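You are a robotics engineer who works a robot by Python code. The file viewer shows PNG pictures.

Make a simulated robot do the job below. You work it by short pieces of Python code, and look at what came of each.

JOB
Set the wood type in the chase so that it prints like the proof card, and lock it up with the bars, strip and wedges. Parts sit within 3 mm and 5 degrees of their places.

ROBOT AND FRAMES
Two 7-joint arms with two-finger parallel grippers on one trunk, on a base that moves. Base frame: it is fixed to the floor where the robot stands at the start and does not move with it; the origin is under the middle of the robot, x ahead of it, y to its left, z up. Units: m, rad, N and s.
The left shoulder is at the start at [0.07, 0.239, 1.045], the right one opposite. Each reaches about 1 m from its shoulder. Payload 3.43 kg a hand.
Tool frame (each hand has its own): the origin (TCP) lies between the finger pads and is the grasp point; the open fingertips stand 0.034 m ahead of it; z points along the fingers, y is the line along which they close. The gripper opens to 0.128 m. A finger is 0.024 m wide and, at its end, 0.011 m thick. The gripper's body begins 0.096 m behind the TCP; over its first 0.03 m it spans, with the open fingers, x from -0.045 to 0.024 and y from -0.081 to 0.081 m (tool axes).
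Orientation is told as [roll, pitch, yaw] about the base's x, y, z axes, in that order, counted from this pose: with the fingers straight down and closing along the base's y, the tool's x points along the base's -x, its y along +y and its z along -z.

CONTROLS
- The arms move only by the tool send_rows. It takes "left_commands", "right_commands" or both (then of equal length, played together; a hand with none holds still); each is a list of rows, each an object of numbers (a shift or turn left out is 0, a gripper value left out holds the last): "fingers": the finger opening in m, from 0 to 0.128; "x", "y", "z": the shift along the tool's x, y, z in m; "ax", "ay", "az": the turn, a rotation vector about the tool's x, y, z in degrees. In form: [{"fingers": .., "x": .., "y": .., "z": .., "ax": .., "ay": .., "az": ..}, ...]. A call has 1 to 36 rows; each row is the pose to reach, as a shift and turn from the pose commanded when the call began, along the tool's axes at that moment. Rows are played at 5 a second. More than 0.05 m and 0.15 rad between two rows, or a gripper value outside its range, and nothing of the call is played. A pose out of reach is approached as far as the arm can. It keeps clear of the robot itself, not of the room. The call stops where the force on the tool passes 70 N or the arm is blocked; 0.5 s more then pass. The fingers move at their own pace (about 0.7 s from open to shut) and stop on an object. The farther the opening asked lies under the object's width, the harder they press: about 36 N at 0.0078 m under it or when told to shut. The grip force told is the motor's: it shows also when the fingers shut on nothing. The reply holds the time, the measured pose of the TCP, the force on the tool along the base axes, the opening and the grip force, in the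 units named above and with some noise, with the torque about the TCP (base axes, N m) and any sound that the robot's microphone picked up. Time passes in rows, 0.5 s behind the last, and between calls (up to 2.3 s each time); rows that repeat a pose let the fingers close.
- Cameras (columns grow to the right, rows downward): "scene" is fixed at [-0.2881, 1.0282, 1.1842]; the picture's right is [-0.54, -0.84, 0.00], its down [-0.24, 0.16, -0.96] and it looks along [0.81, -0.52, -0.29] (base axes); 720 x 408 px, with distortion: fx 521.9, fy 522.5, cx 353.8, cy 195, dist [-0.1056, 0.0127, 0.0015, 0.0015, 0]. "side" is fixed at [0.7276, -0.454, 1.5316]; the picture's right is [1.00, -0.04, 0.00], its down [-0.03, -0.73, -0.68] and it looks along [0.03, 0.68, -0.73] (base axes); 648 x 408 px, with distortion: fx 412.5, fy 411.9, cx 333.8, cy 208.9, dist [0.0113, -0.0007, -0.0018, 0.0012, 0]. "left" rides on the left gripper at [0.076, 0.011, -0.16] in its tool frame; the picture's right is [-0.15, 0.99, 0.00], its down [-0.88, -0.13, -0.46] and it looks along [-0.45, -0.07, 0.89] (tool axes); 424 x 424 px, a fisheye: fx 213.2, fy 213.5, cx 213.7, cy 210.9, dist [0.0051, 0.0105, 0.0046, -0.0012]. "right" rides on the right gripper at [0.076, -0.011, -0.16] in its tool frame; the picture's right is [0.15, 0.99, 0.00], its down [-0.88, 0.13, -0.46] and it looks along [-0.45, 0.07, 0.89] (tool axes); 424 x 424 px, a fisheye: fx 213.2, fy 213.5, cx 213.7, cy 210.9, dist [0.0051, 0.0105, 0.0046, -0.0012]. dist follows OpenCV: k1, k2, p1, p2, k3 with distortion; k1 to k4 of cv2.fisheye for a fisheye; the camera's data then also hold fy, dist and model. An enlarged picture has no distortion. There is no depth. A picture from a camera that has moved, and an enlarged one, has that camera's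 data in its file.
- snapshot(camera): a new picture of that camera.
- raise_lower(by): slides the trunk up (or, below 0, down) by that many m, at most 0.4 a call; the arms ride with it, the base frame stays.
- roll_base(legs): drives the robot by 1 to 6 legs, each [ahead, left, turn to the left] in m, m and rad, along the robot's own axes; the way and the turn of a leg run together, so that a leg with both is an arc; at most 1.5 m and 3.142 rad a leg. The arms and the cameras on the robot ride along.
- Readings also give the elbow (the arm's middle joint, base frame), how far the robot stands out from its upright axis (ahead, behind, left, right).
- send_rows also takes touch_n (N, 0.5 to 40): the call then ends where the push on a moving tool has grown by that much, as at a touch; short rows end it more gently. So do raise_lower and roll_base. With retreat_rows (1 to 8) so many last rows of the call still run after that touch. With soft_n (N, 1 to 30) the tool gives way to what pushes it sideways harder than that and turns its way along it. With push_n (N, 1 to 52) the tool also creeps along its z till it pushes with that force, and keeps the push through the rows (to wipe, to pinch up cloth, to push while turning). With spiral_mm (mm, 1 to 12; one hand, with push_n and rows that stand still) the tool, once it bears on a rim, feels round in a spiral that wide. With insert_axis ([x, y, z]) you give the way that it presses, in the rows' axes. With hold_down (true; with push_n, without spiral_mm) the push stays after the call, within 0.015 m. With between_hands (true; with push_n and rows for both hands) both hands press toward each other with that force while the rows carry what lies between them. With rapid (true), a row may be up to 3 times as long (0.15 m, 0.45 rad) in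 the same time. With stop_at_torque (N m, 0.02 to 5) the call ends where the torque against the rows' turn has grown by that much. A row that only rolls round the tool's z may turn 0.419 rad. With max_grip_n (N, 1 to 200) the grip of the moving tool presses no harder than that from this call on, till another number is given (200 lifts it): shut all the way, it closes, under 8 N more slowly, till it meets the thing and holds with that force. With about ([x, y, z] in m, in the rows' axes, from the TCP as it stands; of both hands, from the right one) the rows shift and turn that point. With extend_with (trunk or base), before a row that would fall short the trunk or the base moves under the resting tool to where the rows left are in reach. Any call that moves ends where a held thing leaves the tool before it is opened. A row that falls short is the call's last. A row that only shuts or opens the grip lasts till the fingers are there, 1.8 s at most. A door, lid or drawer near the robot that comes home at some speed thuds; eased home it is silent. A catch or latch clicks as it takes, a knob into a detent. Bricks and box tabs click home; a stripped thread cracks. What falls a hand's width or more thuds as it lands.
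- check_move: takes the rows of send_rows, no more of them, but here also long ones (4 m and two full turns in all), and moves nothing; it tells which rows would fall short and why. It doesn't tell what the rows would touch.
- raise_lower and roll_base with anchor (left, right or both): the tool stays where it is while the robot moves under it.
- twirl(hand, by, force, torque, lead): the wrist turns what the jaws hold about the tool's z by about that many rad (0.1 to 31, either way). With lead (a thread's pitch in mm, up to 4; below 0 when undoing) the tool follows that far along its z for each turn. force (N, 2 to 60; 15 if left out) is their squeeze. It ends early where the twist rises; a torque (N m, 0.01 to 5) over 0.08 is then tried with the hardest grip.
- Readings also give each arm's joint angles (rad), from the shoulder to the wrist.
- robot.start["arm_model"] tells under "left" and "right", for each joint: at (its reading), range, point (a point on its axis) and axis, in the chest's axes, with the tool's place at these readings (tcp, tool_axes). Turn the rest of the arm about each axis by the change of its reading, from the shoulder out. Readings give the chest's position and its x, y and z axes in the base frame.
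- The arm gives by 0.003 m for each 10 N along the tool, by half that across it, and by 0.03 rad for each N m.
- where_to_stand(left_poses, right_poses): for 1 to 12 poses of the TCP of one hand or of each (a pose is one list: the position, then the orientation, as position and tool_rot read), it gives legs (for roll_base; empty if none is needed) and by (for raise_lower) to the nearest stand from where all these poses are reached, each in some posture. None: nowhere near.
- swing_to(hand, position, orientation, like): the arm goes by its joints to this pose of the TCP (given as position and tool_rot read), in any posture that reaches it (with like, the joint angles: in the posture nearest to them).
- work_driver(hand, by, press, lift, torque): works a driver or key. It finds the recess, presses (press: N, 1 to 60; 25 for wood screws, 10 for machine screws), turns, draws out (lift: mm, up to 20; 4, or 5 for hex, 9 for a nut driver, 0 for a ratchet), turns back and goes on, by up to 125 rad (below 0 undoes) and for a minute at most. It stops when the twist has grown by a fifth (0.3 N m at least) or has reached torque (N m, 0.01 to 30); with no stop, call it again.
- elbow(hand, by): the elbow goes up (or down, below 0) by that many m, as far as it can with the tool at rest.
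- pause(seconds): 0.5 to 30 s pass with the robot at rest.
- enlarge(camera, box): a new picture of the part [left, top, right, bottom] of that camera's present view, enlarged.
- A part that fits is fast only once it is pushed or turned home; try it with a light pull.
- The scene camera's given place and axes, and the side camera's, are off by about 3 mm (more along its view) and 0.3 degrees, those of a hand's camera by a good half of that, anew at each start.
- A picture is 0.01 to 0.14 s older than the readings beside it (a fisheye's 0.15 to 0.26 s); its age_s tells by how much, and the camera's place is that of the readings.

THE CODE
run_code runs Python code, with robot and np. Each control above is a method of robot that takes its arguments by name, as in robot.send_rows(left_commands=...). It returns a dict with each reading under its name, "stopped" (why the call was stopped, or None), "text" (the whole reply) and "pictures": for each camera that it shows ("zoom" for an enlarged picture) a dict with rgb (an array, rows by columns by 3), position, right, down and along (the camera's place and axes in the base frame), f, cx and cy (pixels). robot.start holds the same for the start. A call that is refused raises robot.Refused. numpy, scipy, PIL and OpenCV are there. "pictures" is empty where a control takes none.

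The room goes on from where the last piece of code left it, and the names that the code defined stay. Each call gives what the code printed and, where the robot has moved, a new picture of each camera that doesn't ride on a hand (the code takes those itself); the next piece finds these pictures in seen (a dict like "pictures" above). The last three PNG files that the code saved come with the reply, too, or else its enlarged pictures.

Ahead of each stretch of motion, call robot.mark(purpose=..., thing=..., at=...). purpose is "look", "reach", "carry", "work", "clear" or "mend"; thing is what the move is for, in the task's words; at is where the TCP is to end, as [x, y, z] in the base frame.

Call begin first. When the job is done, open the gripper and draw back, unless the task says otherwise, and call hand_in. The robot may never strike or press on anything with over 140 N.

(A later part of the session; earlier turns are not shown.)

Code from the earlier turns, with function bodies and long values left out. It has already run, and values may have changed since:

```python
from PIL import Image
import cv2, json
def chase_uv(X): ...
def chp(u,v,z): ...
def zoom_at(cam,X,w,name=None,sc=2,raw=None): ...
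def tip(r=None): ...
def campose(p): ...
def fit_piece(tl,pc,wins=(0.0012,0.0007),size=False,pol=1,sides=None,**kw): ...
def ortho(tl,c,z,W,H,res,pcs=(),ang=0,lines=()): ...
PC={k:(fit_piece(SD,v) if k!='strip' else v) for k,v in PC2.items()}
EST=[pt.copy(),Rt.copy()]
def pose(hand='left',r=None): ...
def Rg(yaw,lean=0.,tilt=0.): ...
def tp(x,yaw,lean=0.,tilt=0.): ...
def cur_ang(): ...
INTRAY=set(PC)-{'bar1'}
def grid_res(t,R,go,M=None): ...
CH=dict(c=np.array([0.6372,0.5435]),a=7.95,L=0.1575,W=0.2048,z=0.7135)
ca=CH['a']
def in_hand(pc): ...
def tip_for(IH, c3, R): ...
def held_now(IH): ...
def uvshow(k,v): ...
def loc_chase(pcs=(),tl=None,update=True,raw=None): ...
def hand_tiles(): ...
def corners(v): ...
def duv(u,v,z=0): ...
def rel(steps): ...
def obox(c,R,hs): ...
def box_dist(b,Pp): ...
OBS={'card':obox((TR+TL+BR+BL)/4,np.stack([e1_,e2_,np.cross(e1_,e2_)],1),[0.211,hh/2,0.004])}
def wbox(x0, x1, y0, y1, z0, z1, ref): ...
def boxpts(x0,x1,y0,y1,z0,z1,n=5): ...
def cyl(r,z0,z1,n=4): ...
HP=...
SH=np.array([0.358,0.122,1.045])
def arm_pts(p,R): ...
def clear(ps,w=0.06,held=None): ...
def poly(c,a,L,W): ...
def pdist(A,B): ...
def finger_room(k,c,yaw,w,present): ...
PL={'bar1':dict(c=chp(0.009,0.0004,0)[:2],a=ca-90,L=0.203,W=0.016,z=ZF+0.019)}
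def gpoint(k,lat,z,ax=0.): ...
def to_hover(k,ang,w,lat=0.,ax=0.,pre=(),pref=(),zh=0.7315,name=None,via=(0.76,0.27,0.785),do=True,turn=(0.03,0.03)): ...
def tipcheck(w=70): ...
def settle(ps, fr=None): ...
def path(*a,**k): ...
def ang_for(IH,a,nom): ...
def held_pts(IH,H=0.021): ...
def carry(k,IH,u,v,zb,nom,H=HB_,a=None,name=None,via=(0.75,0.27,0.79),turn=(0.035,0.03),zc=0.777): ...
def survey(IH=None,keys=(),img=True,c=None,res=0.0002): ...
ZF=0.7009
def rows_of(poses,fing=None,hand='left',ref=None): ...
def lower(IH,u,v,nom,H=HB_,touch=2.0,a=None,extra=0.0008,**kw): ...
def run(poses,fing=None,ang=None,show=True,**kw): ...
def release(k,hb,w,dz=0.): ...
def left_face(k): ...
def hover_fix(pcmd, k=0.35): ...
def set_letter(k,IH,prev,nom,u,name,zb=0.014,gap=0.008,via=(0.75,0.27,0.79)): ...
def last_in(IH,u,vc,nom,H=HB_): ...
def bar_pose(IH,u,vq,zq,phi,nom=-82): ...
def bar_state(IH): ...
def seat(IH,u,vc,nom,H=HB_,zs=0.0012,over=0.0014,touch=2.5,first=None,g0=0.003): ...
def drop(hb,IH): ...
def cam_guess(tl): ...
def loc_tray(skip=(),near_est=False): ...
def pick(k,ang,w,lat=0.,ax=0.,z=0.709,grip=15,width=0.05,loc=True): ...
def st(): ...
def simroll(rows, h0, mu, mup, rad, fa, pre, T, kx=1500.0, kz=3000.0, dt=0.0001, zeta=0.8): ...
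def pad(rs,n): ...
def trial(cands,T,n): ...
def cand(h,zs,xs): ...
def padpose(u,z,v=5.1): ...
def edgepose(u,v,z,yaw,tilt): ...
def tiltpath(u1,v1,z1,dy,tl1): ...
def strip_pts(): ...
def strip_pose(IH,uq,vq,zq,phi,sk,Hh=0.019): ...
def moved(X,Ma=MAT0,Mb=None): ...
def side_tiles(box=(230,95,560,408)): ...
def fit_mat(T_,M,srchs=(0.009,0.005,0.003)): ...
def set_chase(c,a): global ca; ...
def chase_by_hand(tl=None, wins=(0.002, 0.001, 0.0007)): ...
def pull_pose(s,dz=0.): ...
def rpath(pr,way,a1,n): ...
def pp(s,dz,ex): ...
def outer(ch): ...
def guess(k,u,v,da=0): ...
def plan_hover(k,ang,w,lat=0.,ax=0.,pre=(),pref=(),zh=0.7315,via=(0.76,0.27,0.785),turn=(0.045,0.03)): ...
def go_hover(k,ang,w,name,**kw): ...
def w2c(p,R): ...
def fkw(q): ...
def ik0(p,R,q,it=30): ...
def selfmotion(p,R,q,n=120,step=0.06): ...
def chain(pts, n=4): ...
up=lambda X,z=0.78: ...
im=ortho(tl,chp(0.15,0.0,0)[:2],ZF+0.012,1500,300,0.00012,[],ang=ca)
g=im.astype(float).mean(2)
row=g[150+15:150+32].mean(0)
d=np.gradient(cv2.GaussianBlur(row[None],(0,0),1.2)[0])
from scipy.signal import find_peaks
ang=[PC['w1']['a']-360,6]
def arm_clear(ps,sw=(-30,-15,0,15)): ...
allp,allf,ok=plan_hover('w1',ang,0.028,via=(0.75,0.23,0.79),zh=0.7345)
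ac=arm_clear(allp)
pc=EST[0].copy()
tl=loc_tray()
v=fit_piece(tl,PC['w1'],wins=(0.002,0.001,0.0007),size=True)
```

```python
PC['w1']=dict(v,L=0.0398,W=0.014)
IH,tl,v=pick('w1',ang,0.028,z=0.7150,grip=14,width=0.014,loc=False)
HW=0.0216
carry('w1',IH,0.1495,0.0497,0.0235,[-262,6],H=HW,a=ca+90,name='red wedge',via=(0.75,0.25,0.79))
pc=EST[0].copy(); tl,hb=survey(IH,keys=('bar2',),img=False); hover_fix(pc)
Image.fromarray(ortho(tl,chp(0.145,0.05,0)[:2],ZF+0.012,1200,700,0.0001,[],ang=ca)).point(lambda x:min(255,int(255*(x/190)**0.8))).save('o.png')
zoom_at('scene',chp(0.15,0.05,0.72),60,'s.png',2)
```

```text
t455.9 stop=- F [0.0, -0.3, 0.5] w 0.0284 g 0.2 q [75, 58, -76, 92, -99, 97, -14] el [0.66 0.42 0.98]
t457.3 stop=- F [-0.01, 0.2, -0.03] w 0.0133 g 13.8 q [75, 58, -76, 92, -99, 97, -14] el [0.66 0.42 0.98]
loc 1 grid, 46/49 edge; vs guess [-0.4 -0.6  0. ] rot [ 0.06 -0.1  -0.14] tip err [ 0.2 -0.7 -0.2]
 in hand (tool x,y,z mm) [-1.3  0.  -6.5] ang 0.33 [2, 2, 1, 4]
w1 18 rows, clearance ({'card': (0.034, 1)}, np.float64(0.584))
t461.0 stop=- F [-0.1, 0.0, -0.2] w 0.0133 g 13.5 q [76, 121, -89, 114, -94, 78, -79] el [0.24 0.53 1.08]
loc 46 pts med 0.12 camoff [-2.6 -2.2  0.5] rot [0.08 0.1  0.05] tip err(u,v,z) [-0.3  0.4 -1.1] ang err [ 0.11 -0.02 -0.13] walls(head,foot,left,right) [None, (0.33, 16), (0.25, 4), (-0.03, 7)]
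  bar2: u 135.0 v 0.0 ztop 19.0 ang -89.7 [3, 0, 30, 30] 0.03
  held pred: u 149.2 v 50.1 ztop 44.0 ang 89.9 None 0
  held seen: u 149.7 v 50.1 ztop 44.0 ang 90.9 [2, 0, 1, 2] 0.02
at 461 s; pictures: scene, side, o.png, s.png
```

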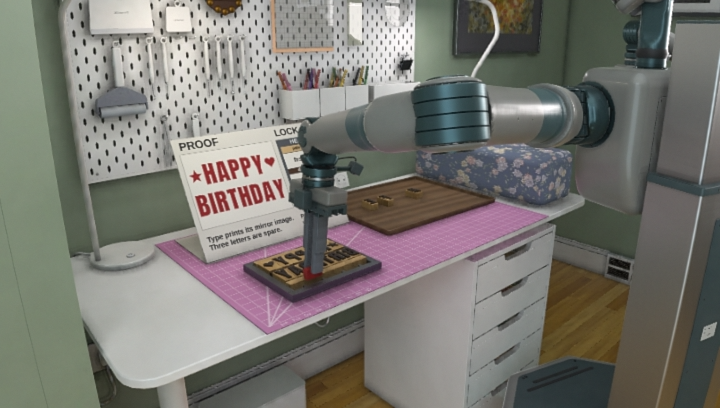

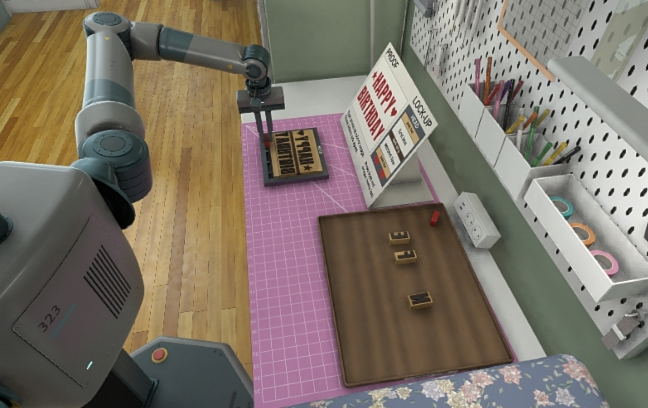

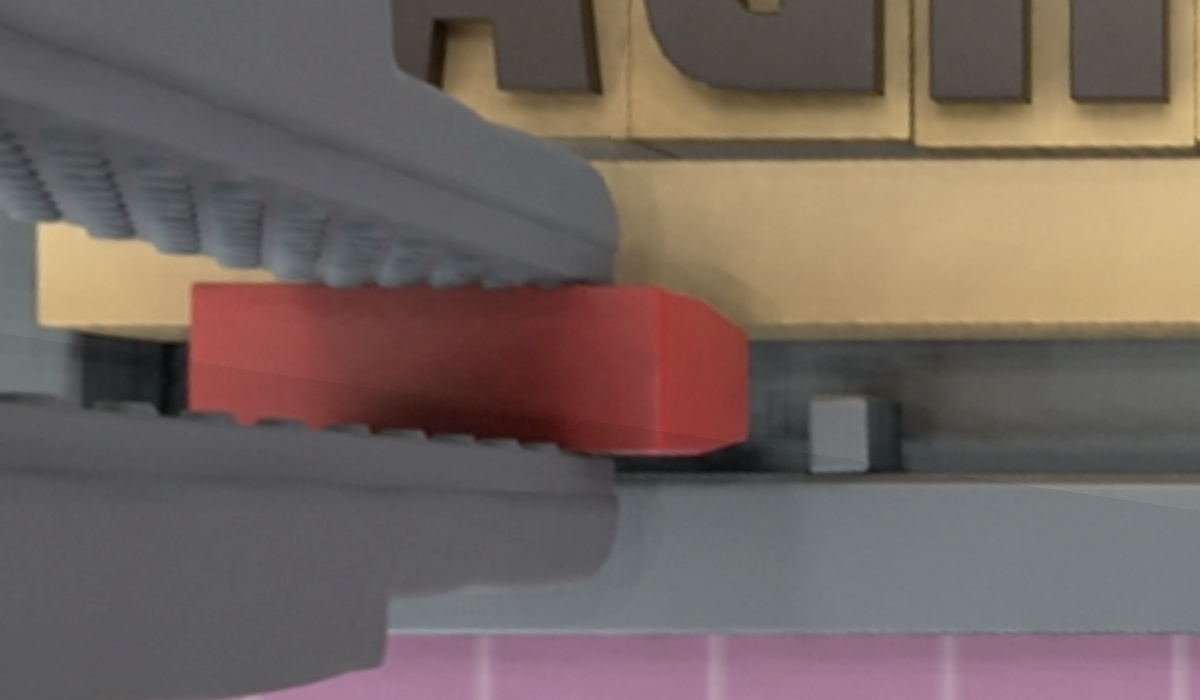

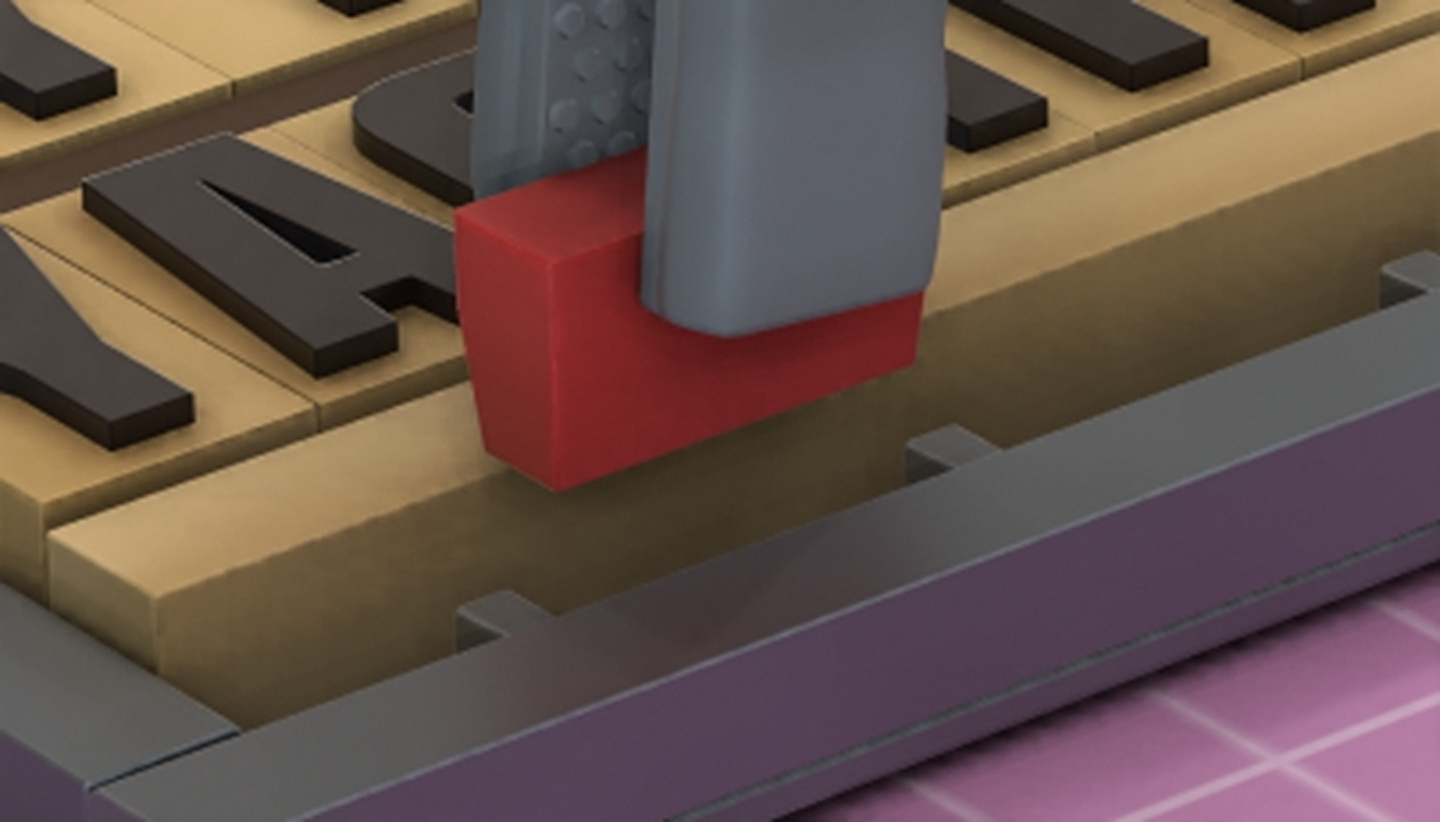

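```python
def wedge_go(IH,pts,nom,**kw):
    ang=ang_for(IH,ca+90,nom); R=Rg(*ang)
    ps=[tp(tip_for(IH,chp(a/1000,b/1000,ZF+HW+z/1000),R),*ang) for a,b,z in pts]
    r=run(ps+[ps[-1]],ang=ang,**kw)
    if r['stopped']: EST[1]=R
    return r
IH=dict(IH,o=IH['o']+pose()[1].T@duv(0.3,0,0))
r=wedge_go(IH,[(149.5,49.8,20),(149.5,49.75,16.5),(149.5,49.75,14.3)],[-262,6],touch_n=2.5)
tl,hb=survey(IH,keys=(),img=False); print(campose(tl[0])[0],chase_uv(campose(tl[0])[0]),campose(tl[0])[0][2]-ZF)
Image.fromarray(ortho(tl,chp(0.149,0.035,0)[:2],ZF+0.012,1000,600,0.00005,[],ang=ca)).point(lambda x:min(255,int(255*(x/190)**0.8))).save('o.png')
zoom_at('scene',chp(0.15,0.05,0.715),45,'s.png',2)
zoom_at('side',chp(0.15,0.04,0.715),41,'s2.png',2)
```

```text
t462.1 stop=- F [0.3, -0.9, 0.1] w 0.0133 g 13.5 q [76, 121, -91, 114, -94, 77, -78] el [0.24 0.54 1.08]
loc 42 pts med 0.12 camoff [-1.1 -2.6  0.3] rot [-0.04  0.03  0.2 ] tip err(u,v,z) [ 0.1  0.7 -1.2] ang err [ 0.07 -0.01 -0.08] walls(head,foot,left,right) [None, (0.3, 16), (0.25, 5), (0.15, 7)]
  held pred: u 149.6 v 50.4 ztop 34.7 ang 89.9 None 0
  held seen: u 149.8 v 50.4 ztop 34.7 ang 91.2 [2, 1, 1, 1] 0.07
[0.56276093 0.48359708 0.91081971] [ 0.16220875 -0.04522091] 0.20991970713124808
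at 462 s; pictures: scene, side, o.png, s.png, s2.png
```

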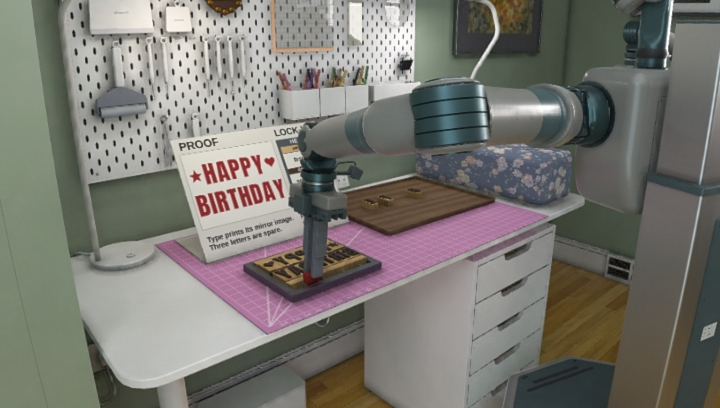

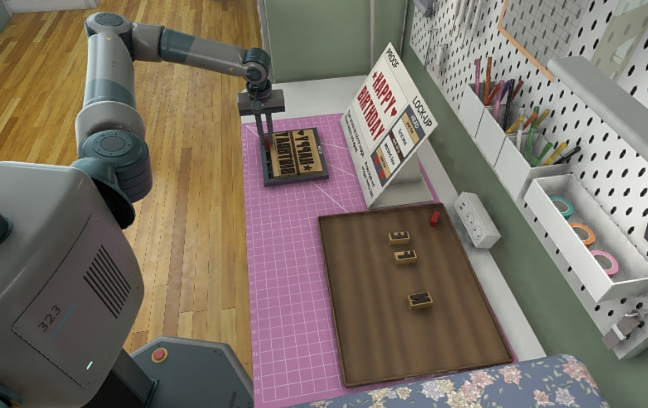

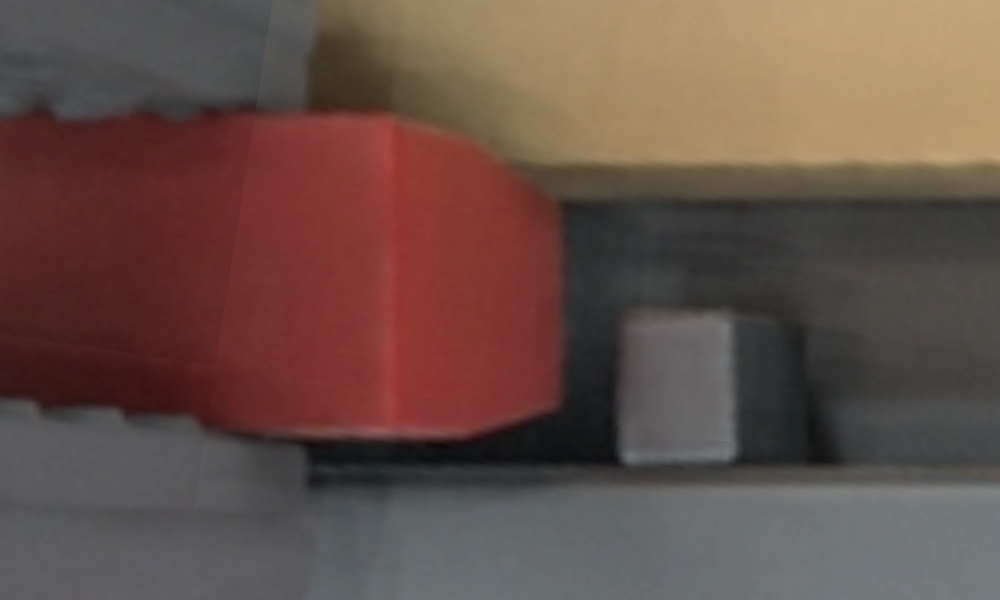

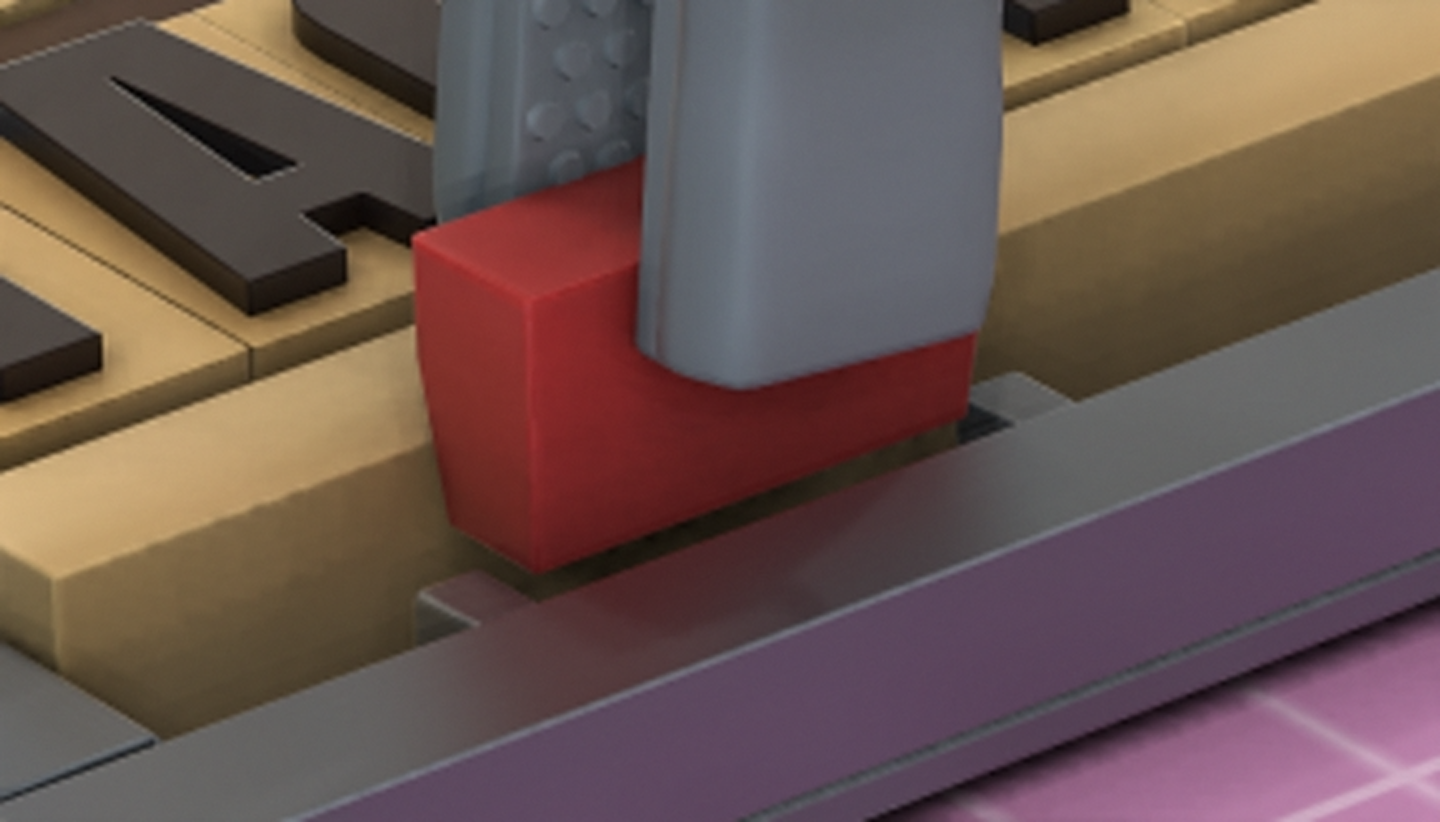

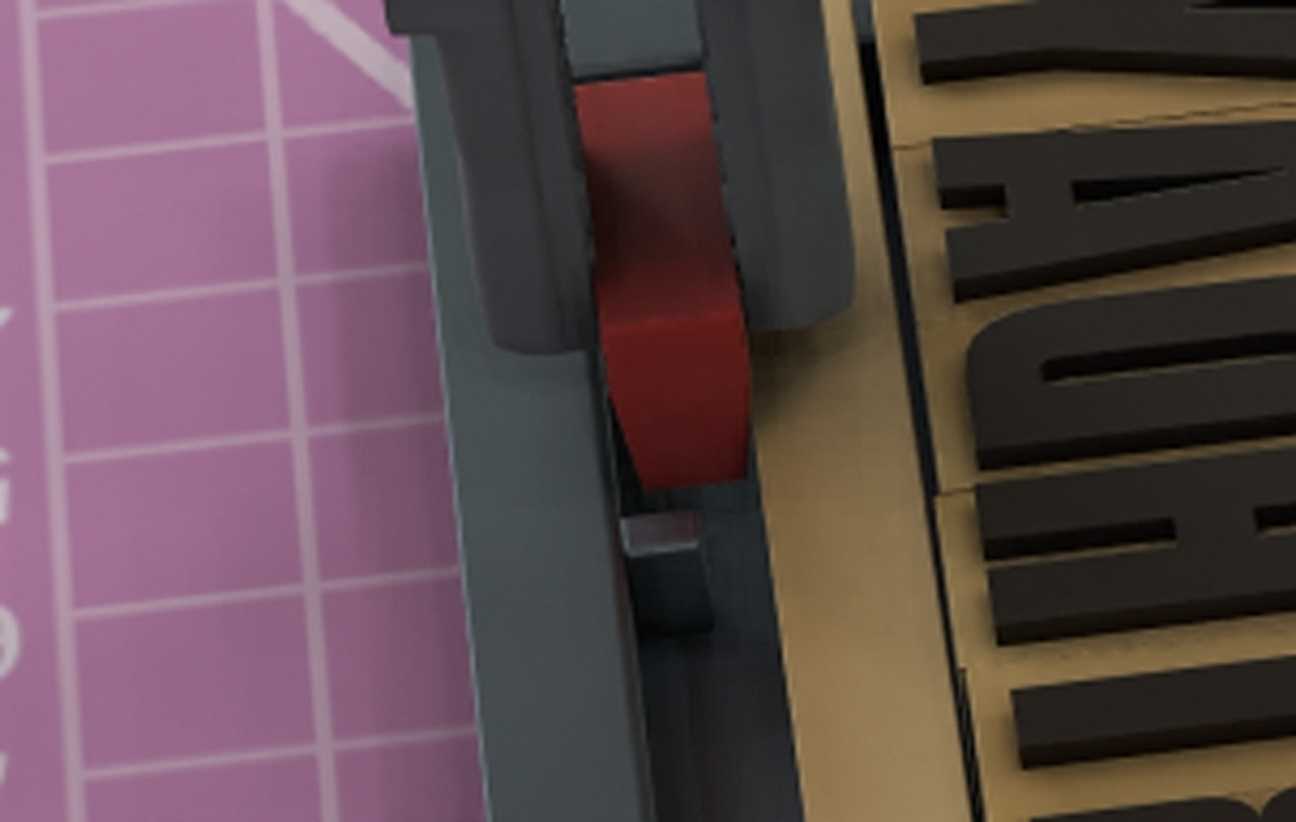

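```python
r=wedge_go(IH,[(149.4,49.5,13.0),(149.3,49.4,11.8),(149.3,49.4,9.8),(149.2,49.5,7.6),(149.2,49.6,6.0)],[-262,6],touch_n=3)
tl,hb=survey(IH,keys=('bar2',),img=False); print('tips',(tip()[2]-ZF)*1000)
Image.fromarray(ortho(tl,chp(0.149,0.035,0)[:2],ZF+0.012,1000,600,0.00005,[],ang=ca)).point(lambda x:min(255,int(255*(x/190)**0.8))).save('o.png')
zoom_at('scene',chp(0.15,0.05,0.715),45,'s.png',2)
zoom_at('side',chp(0.15,0.04,0.715),41,'s2.png',2)
```

```text
t463.9 stop=stopped in row 6 (left hand): the force on the tool changed  F [-0.5, 0.5, 1.6] w 0.0133 g 13.7 q [76, 121, -92, 114, -95, 76, -78] el [0.24 0.53 1.08]
loc 33 pts med 0.12 camoff [-1.2 -1.7 -1.2] rot [-0.06 -0.02  0.05] tip err(u,v,z) [ 1.1 -0.5 -0.2] ang err [-0.17 -0.23  0.28] walls(head,foot,left,right) [None, (0.26, 16), (0.53, 2), (0.23, 8)]
  bar2: u 133.6 v 0.0 ztop 19.0 ang -90.0 [3, 0, 30, 31] 0.02
  held pred: u 148.8 v 49.6 ztop 27.5 ang 90.3 None 0
  held seen: u 148.8 v 49.5 ztop 27.5 ang 90.7 [2, 2, 1, 3] 0.01
tips 20.88638347785188
at 464 s; pictures: scene, side, o.png, s.png, s2.png
```

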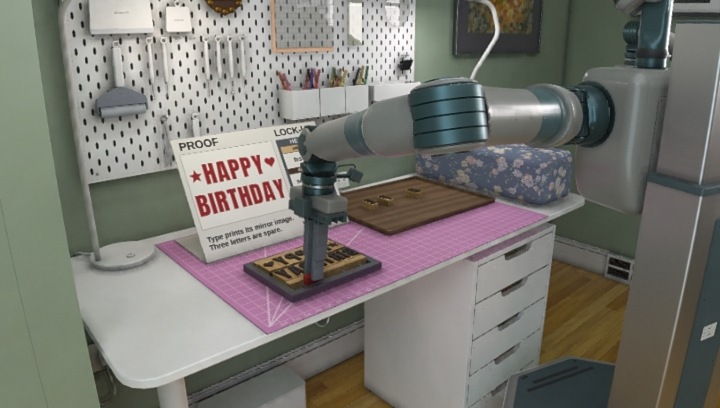

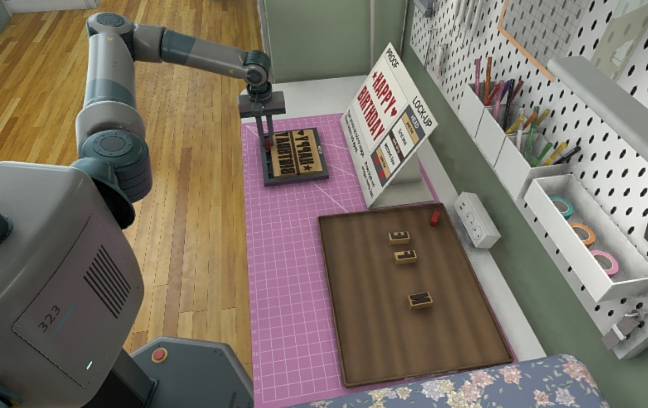

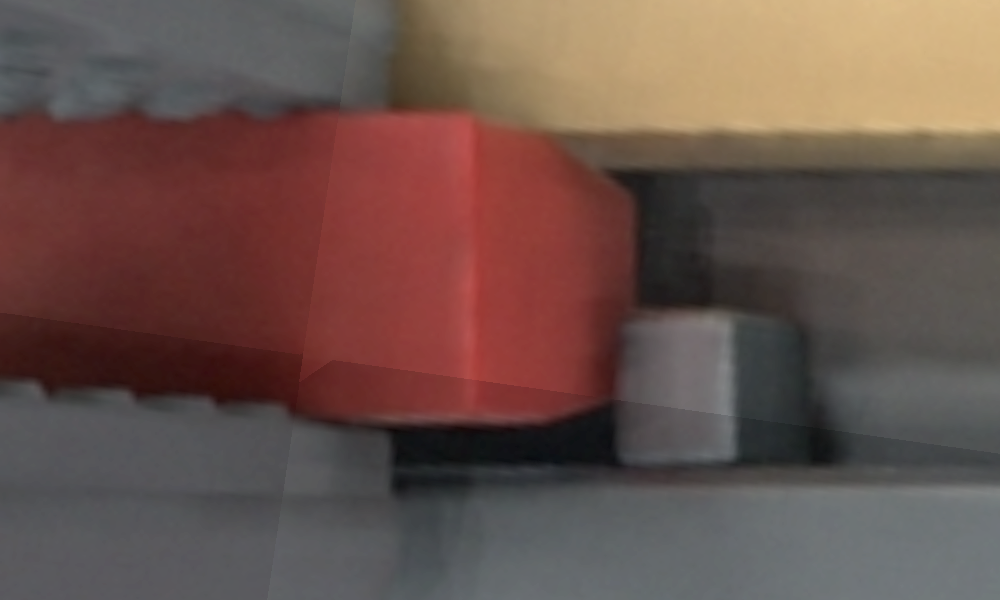

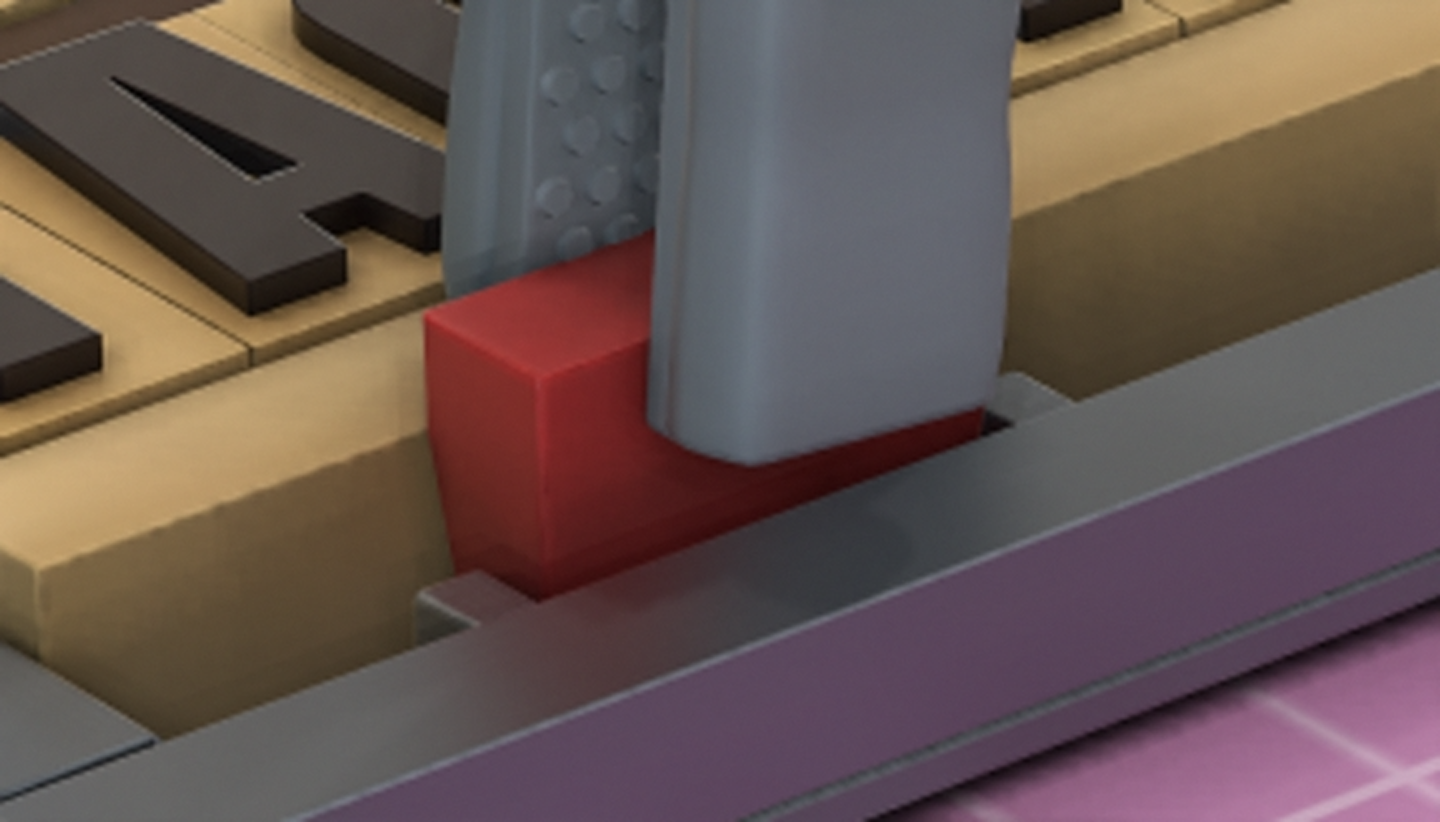

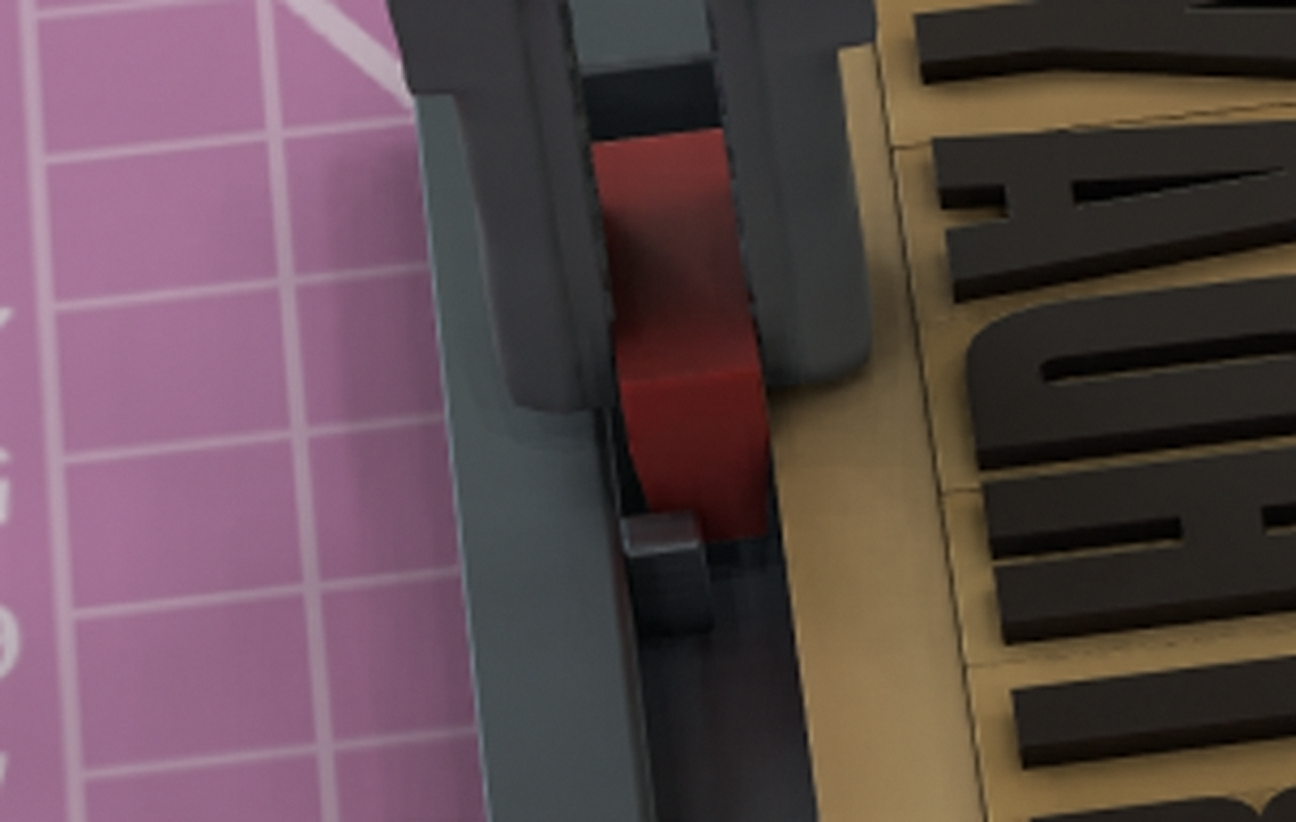

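```python
ang=[PC['w2']['a']-360,14]
kw=dict(via=(0.79,0.2,0.79),zh=0.7345)
allp,allf,ok=plan_hover('w2',ang,0.028,pre=[pose()],pref=[0.020],**kw)
ac=arm_clear(allp); print(ac)
assert ok and all(x[0]>0.02 for x in ac.values())
rl=release('w1',hb,0.020); PL['w1']['z']=hb['z']
go_hover('w2',ang,0.028,'red wedge',**kw,**rl)
pc=EST[0].copy(); tl=loc_tray(); hover_fix(pc)
v=fit_piece(tl,PC['w2'],wins=(0.002,0.001,0.0007),size=True); print(v['c']-PC['w2']['c'],v['a']-PC['w2']['a'],v['L'],v['W'],v['n'])
Image.fromarray(ortho(tl,PC['w2']['c'],0.7214,800,800,0.0001,[PC['w2']],ang=PC['w2']['a'])).save('o.png')
zoom_at('scene',chp(0.15,0.05,0.715),45,'s.png',2)
```

```text
w2 [-296.7   14. ] 22 rows; fingers from row 4 clearance ({'card': (0.043, 12), 'cups': (0.021, 12), 'socket': (0.013, 14)}, np.float64(0.643)) every row is in reach
{-30: (0.056, 20, array([0.7 , 0.34, 0.91])), -15: (0.057, 21, array([0.7 , 0.37, 0.96])), 0: (0.059, 21, array([0.71, 0.37, 1.02])), 15: (0.063, 20, array([0.71, 0.37, 1.07]))}
w2 [-296.7   14. ] 22 rows; fingers from row 4 clearance ({'card': (0.043, 12), 'cups': (0.021, 12), 'socket': (0.013, 14)}, np.float64(0.643)) every row is in reach
t468.8 stop=- F [0.7, 0.1, 0.5] w 0.0286 g 0.0 q [79, 50, -76, 78, -112, 96, -81] el [0.7  0.38 0.98]
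loc 5 grid, 34/37 edge; vs guess [-0.5 -0.1  3.9] rot [-0.16  0.08 -0.06] tip err [-1.4 -1.9  3.4]
[1.14643529e-05 8.90435941e-05] -0.615531383557439 0.03997660299070515 0.014334971156672541 [2, 2, 7, 7]
at 469 s; pictures: scene, side, o.png, s.png
```

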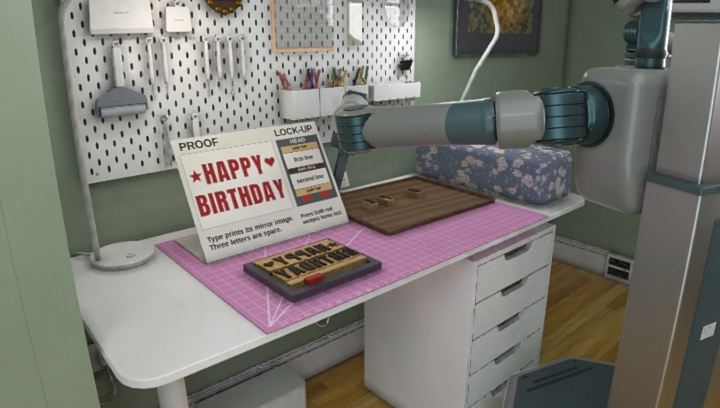

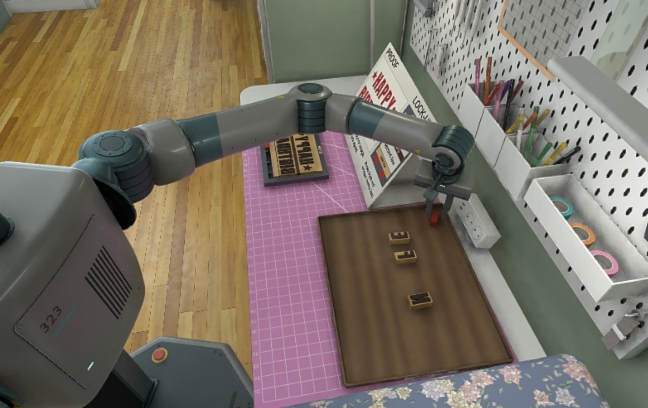

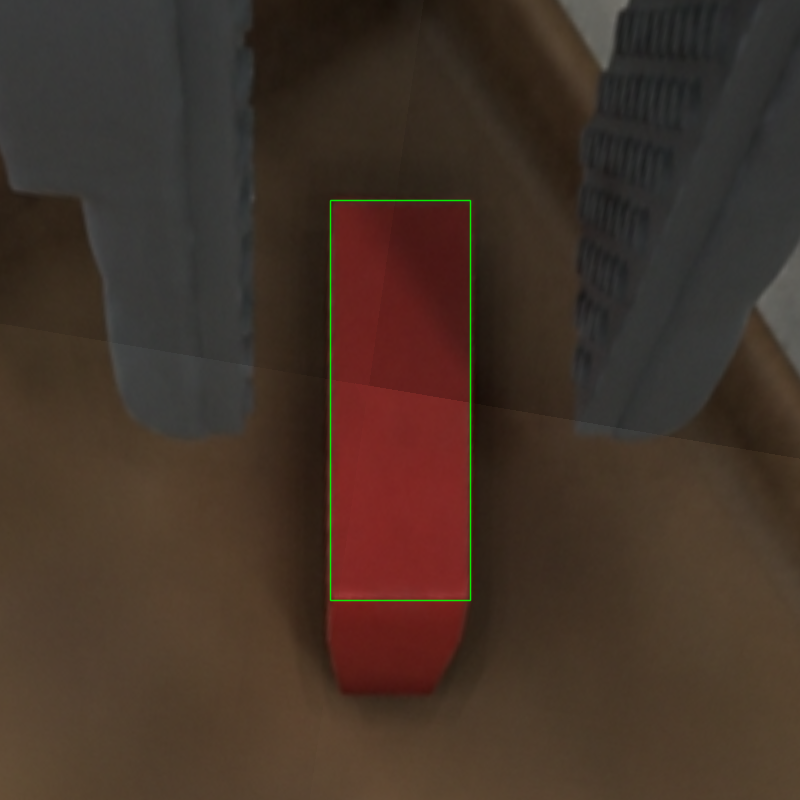

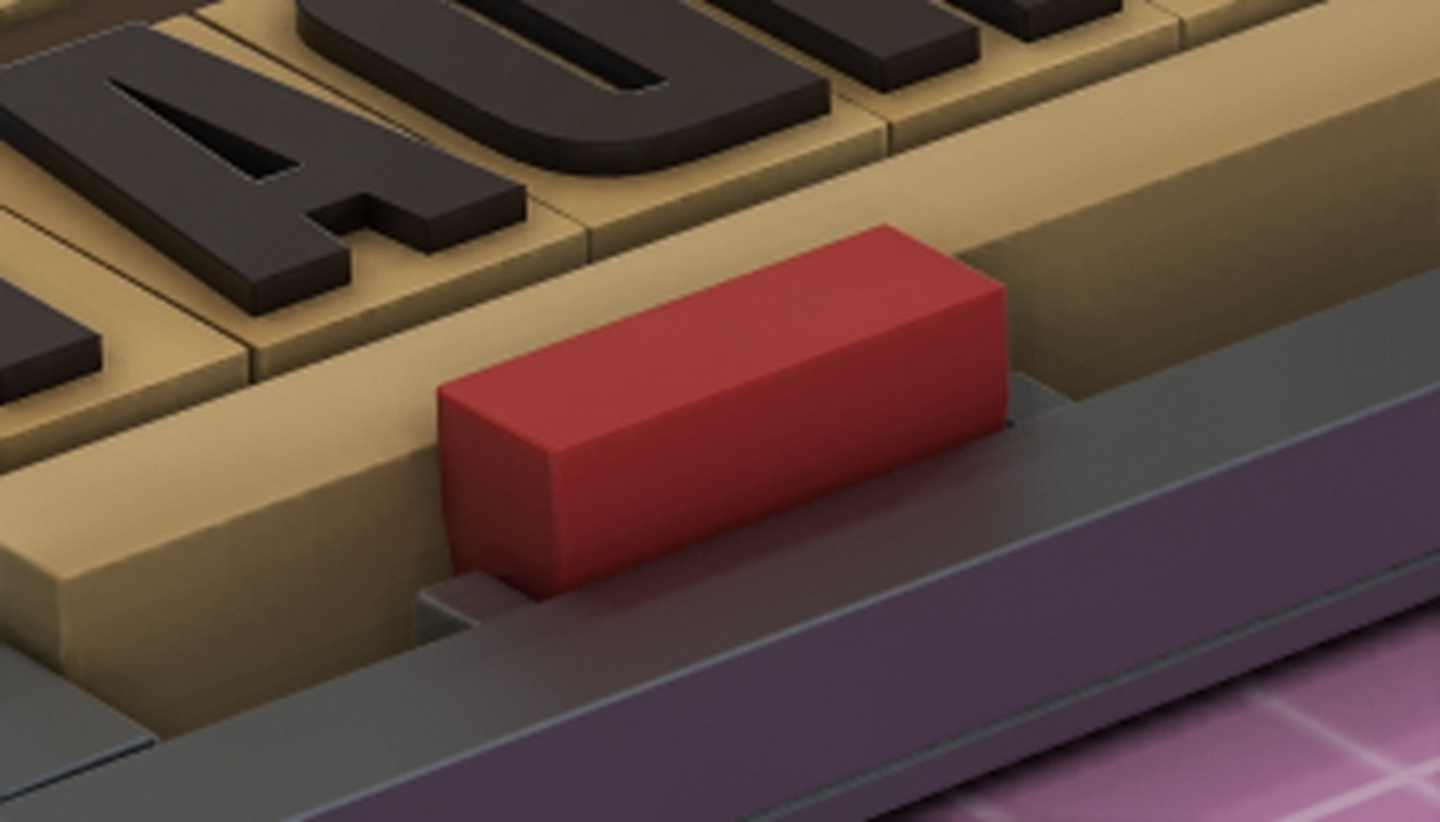

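```python
import os,time
print(os.getcwd())
for f in sorted(os.listdir('.'),key=os.path.getmtime): print(f,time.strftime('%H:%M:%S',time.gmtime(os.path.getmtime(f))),os.path.getsize(f))
def haspic(o,d=0):
    if isinstance(o,dict):
        if 'rgb' in o: return 1
        return sum(haspic(x,d+1) for x in o.values()) if d<3 else 0
    if isinstance(o,(list,tuple)) and d<3: return sum(haspic(x,d+1) for x in o[:50])
    return 0
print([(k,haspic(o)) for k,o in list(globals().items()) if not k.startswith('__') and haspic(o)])
print(CH)
```

```text
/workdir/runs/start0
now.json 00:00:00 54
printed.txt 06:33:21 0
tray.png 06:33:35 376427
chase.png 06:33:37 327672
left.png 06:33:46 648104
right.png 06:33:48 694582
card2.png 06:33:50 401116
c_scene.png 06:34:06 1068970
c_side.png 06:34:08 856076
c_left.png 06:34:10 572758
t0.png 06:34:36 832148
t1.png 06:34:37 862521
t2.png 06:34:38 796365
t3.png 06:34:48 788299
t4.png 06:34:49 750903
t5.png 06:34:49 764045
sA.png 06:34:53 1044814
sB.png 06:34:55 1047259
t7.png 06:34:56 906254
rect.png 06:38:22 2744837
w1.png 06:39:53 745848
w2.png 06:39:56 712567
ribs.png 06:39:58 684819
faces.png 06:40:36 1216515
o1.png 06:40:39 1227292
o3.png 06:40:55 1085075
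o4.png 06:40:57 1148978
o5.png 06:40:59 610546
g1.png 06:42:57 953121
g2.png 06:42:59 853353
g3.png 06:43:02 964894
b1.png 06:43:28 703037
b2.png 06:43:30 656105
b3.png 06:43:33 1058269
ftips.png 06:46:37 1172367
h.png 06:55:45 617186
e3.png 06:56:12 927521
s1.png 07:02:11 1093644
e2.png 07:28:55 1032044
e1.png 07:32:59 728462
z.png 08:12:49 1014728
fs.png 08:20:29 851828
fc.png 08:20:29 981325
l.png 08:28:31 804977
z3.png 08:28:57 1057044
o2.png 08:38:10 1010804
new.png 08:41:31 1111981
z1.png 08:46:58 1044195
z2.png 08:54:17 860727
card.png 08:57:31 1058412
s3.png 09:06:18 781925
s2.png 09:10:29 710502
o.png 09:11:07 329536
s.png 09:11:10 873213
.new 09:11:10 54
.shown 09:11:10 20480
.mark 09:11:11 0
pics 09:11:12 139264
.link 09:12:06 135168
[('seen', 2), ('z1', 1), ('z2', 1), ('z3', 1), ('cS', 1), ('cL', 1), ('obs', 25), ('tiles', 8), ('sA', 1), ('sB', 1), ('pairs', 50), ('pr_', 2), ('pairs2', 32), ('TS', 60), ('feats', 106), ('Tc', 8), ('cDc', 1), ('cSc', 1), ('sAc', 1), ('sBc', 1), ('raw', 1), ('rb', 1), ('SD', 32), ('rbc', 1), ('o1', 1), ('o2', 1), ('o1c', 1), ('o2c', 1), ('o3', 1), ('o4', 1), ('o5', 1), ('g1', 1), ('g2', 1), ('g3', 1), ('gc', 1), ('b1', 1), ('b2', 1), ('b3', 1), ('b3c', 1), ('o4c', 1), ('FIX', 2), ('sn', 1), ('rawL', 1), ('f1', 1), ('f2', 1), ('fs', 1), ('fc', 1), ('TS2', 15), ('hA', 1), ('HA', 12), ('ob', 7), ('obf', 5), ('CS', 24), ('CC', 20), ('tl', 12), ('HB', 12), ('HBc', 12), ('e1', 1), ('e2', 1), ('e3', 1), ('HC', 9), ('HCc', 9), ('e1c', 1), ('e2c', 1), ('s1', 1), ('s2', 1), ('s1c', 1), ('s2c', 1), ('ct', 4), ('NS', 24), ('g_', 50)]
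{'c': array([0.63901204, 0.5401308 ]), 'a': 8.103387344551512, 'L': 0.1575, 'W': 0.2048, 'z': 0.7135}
at 469 s; pictures: none, as the robot has not moved
```

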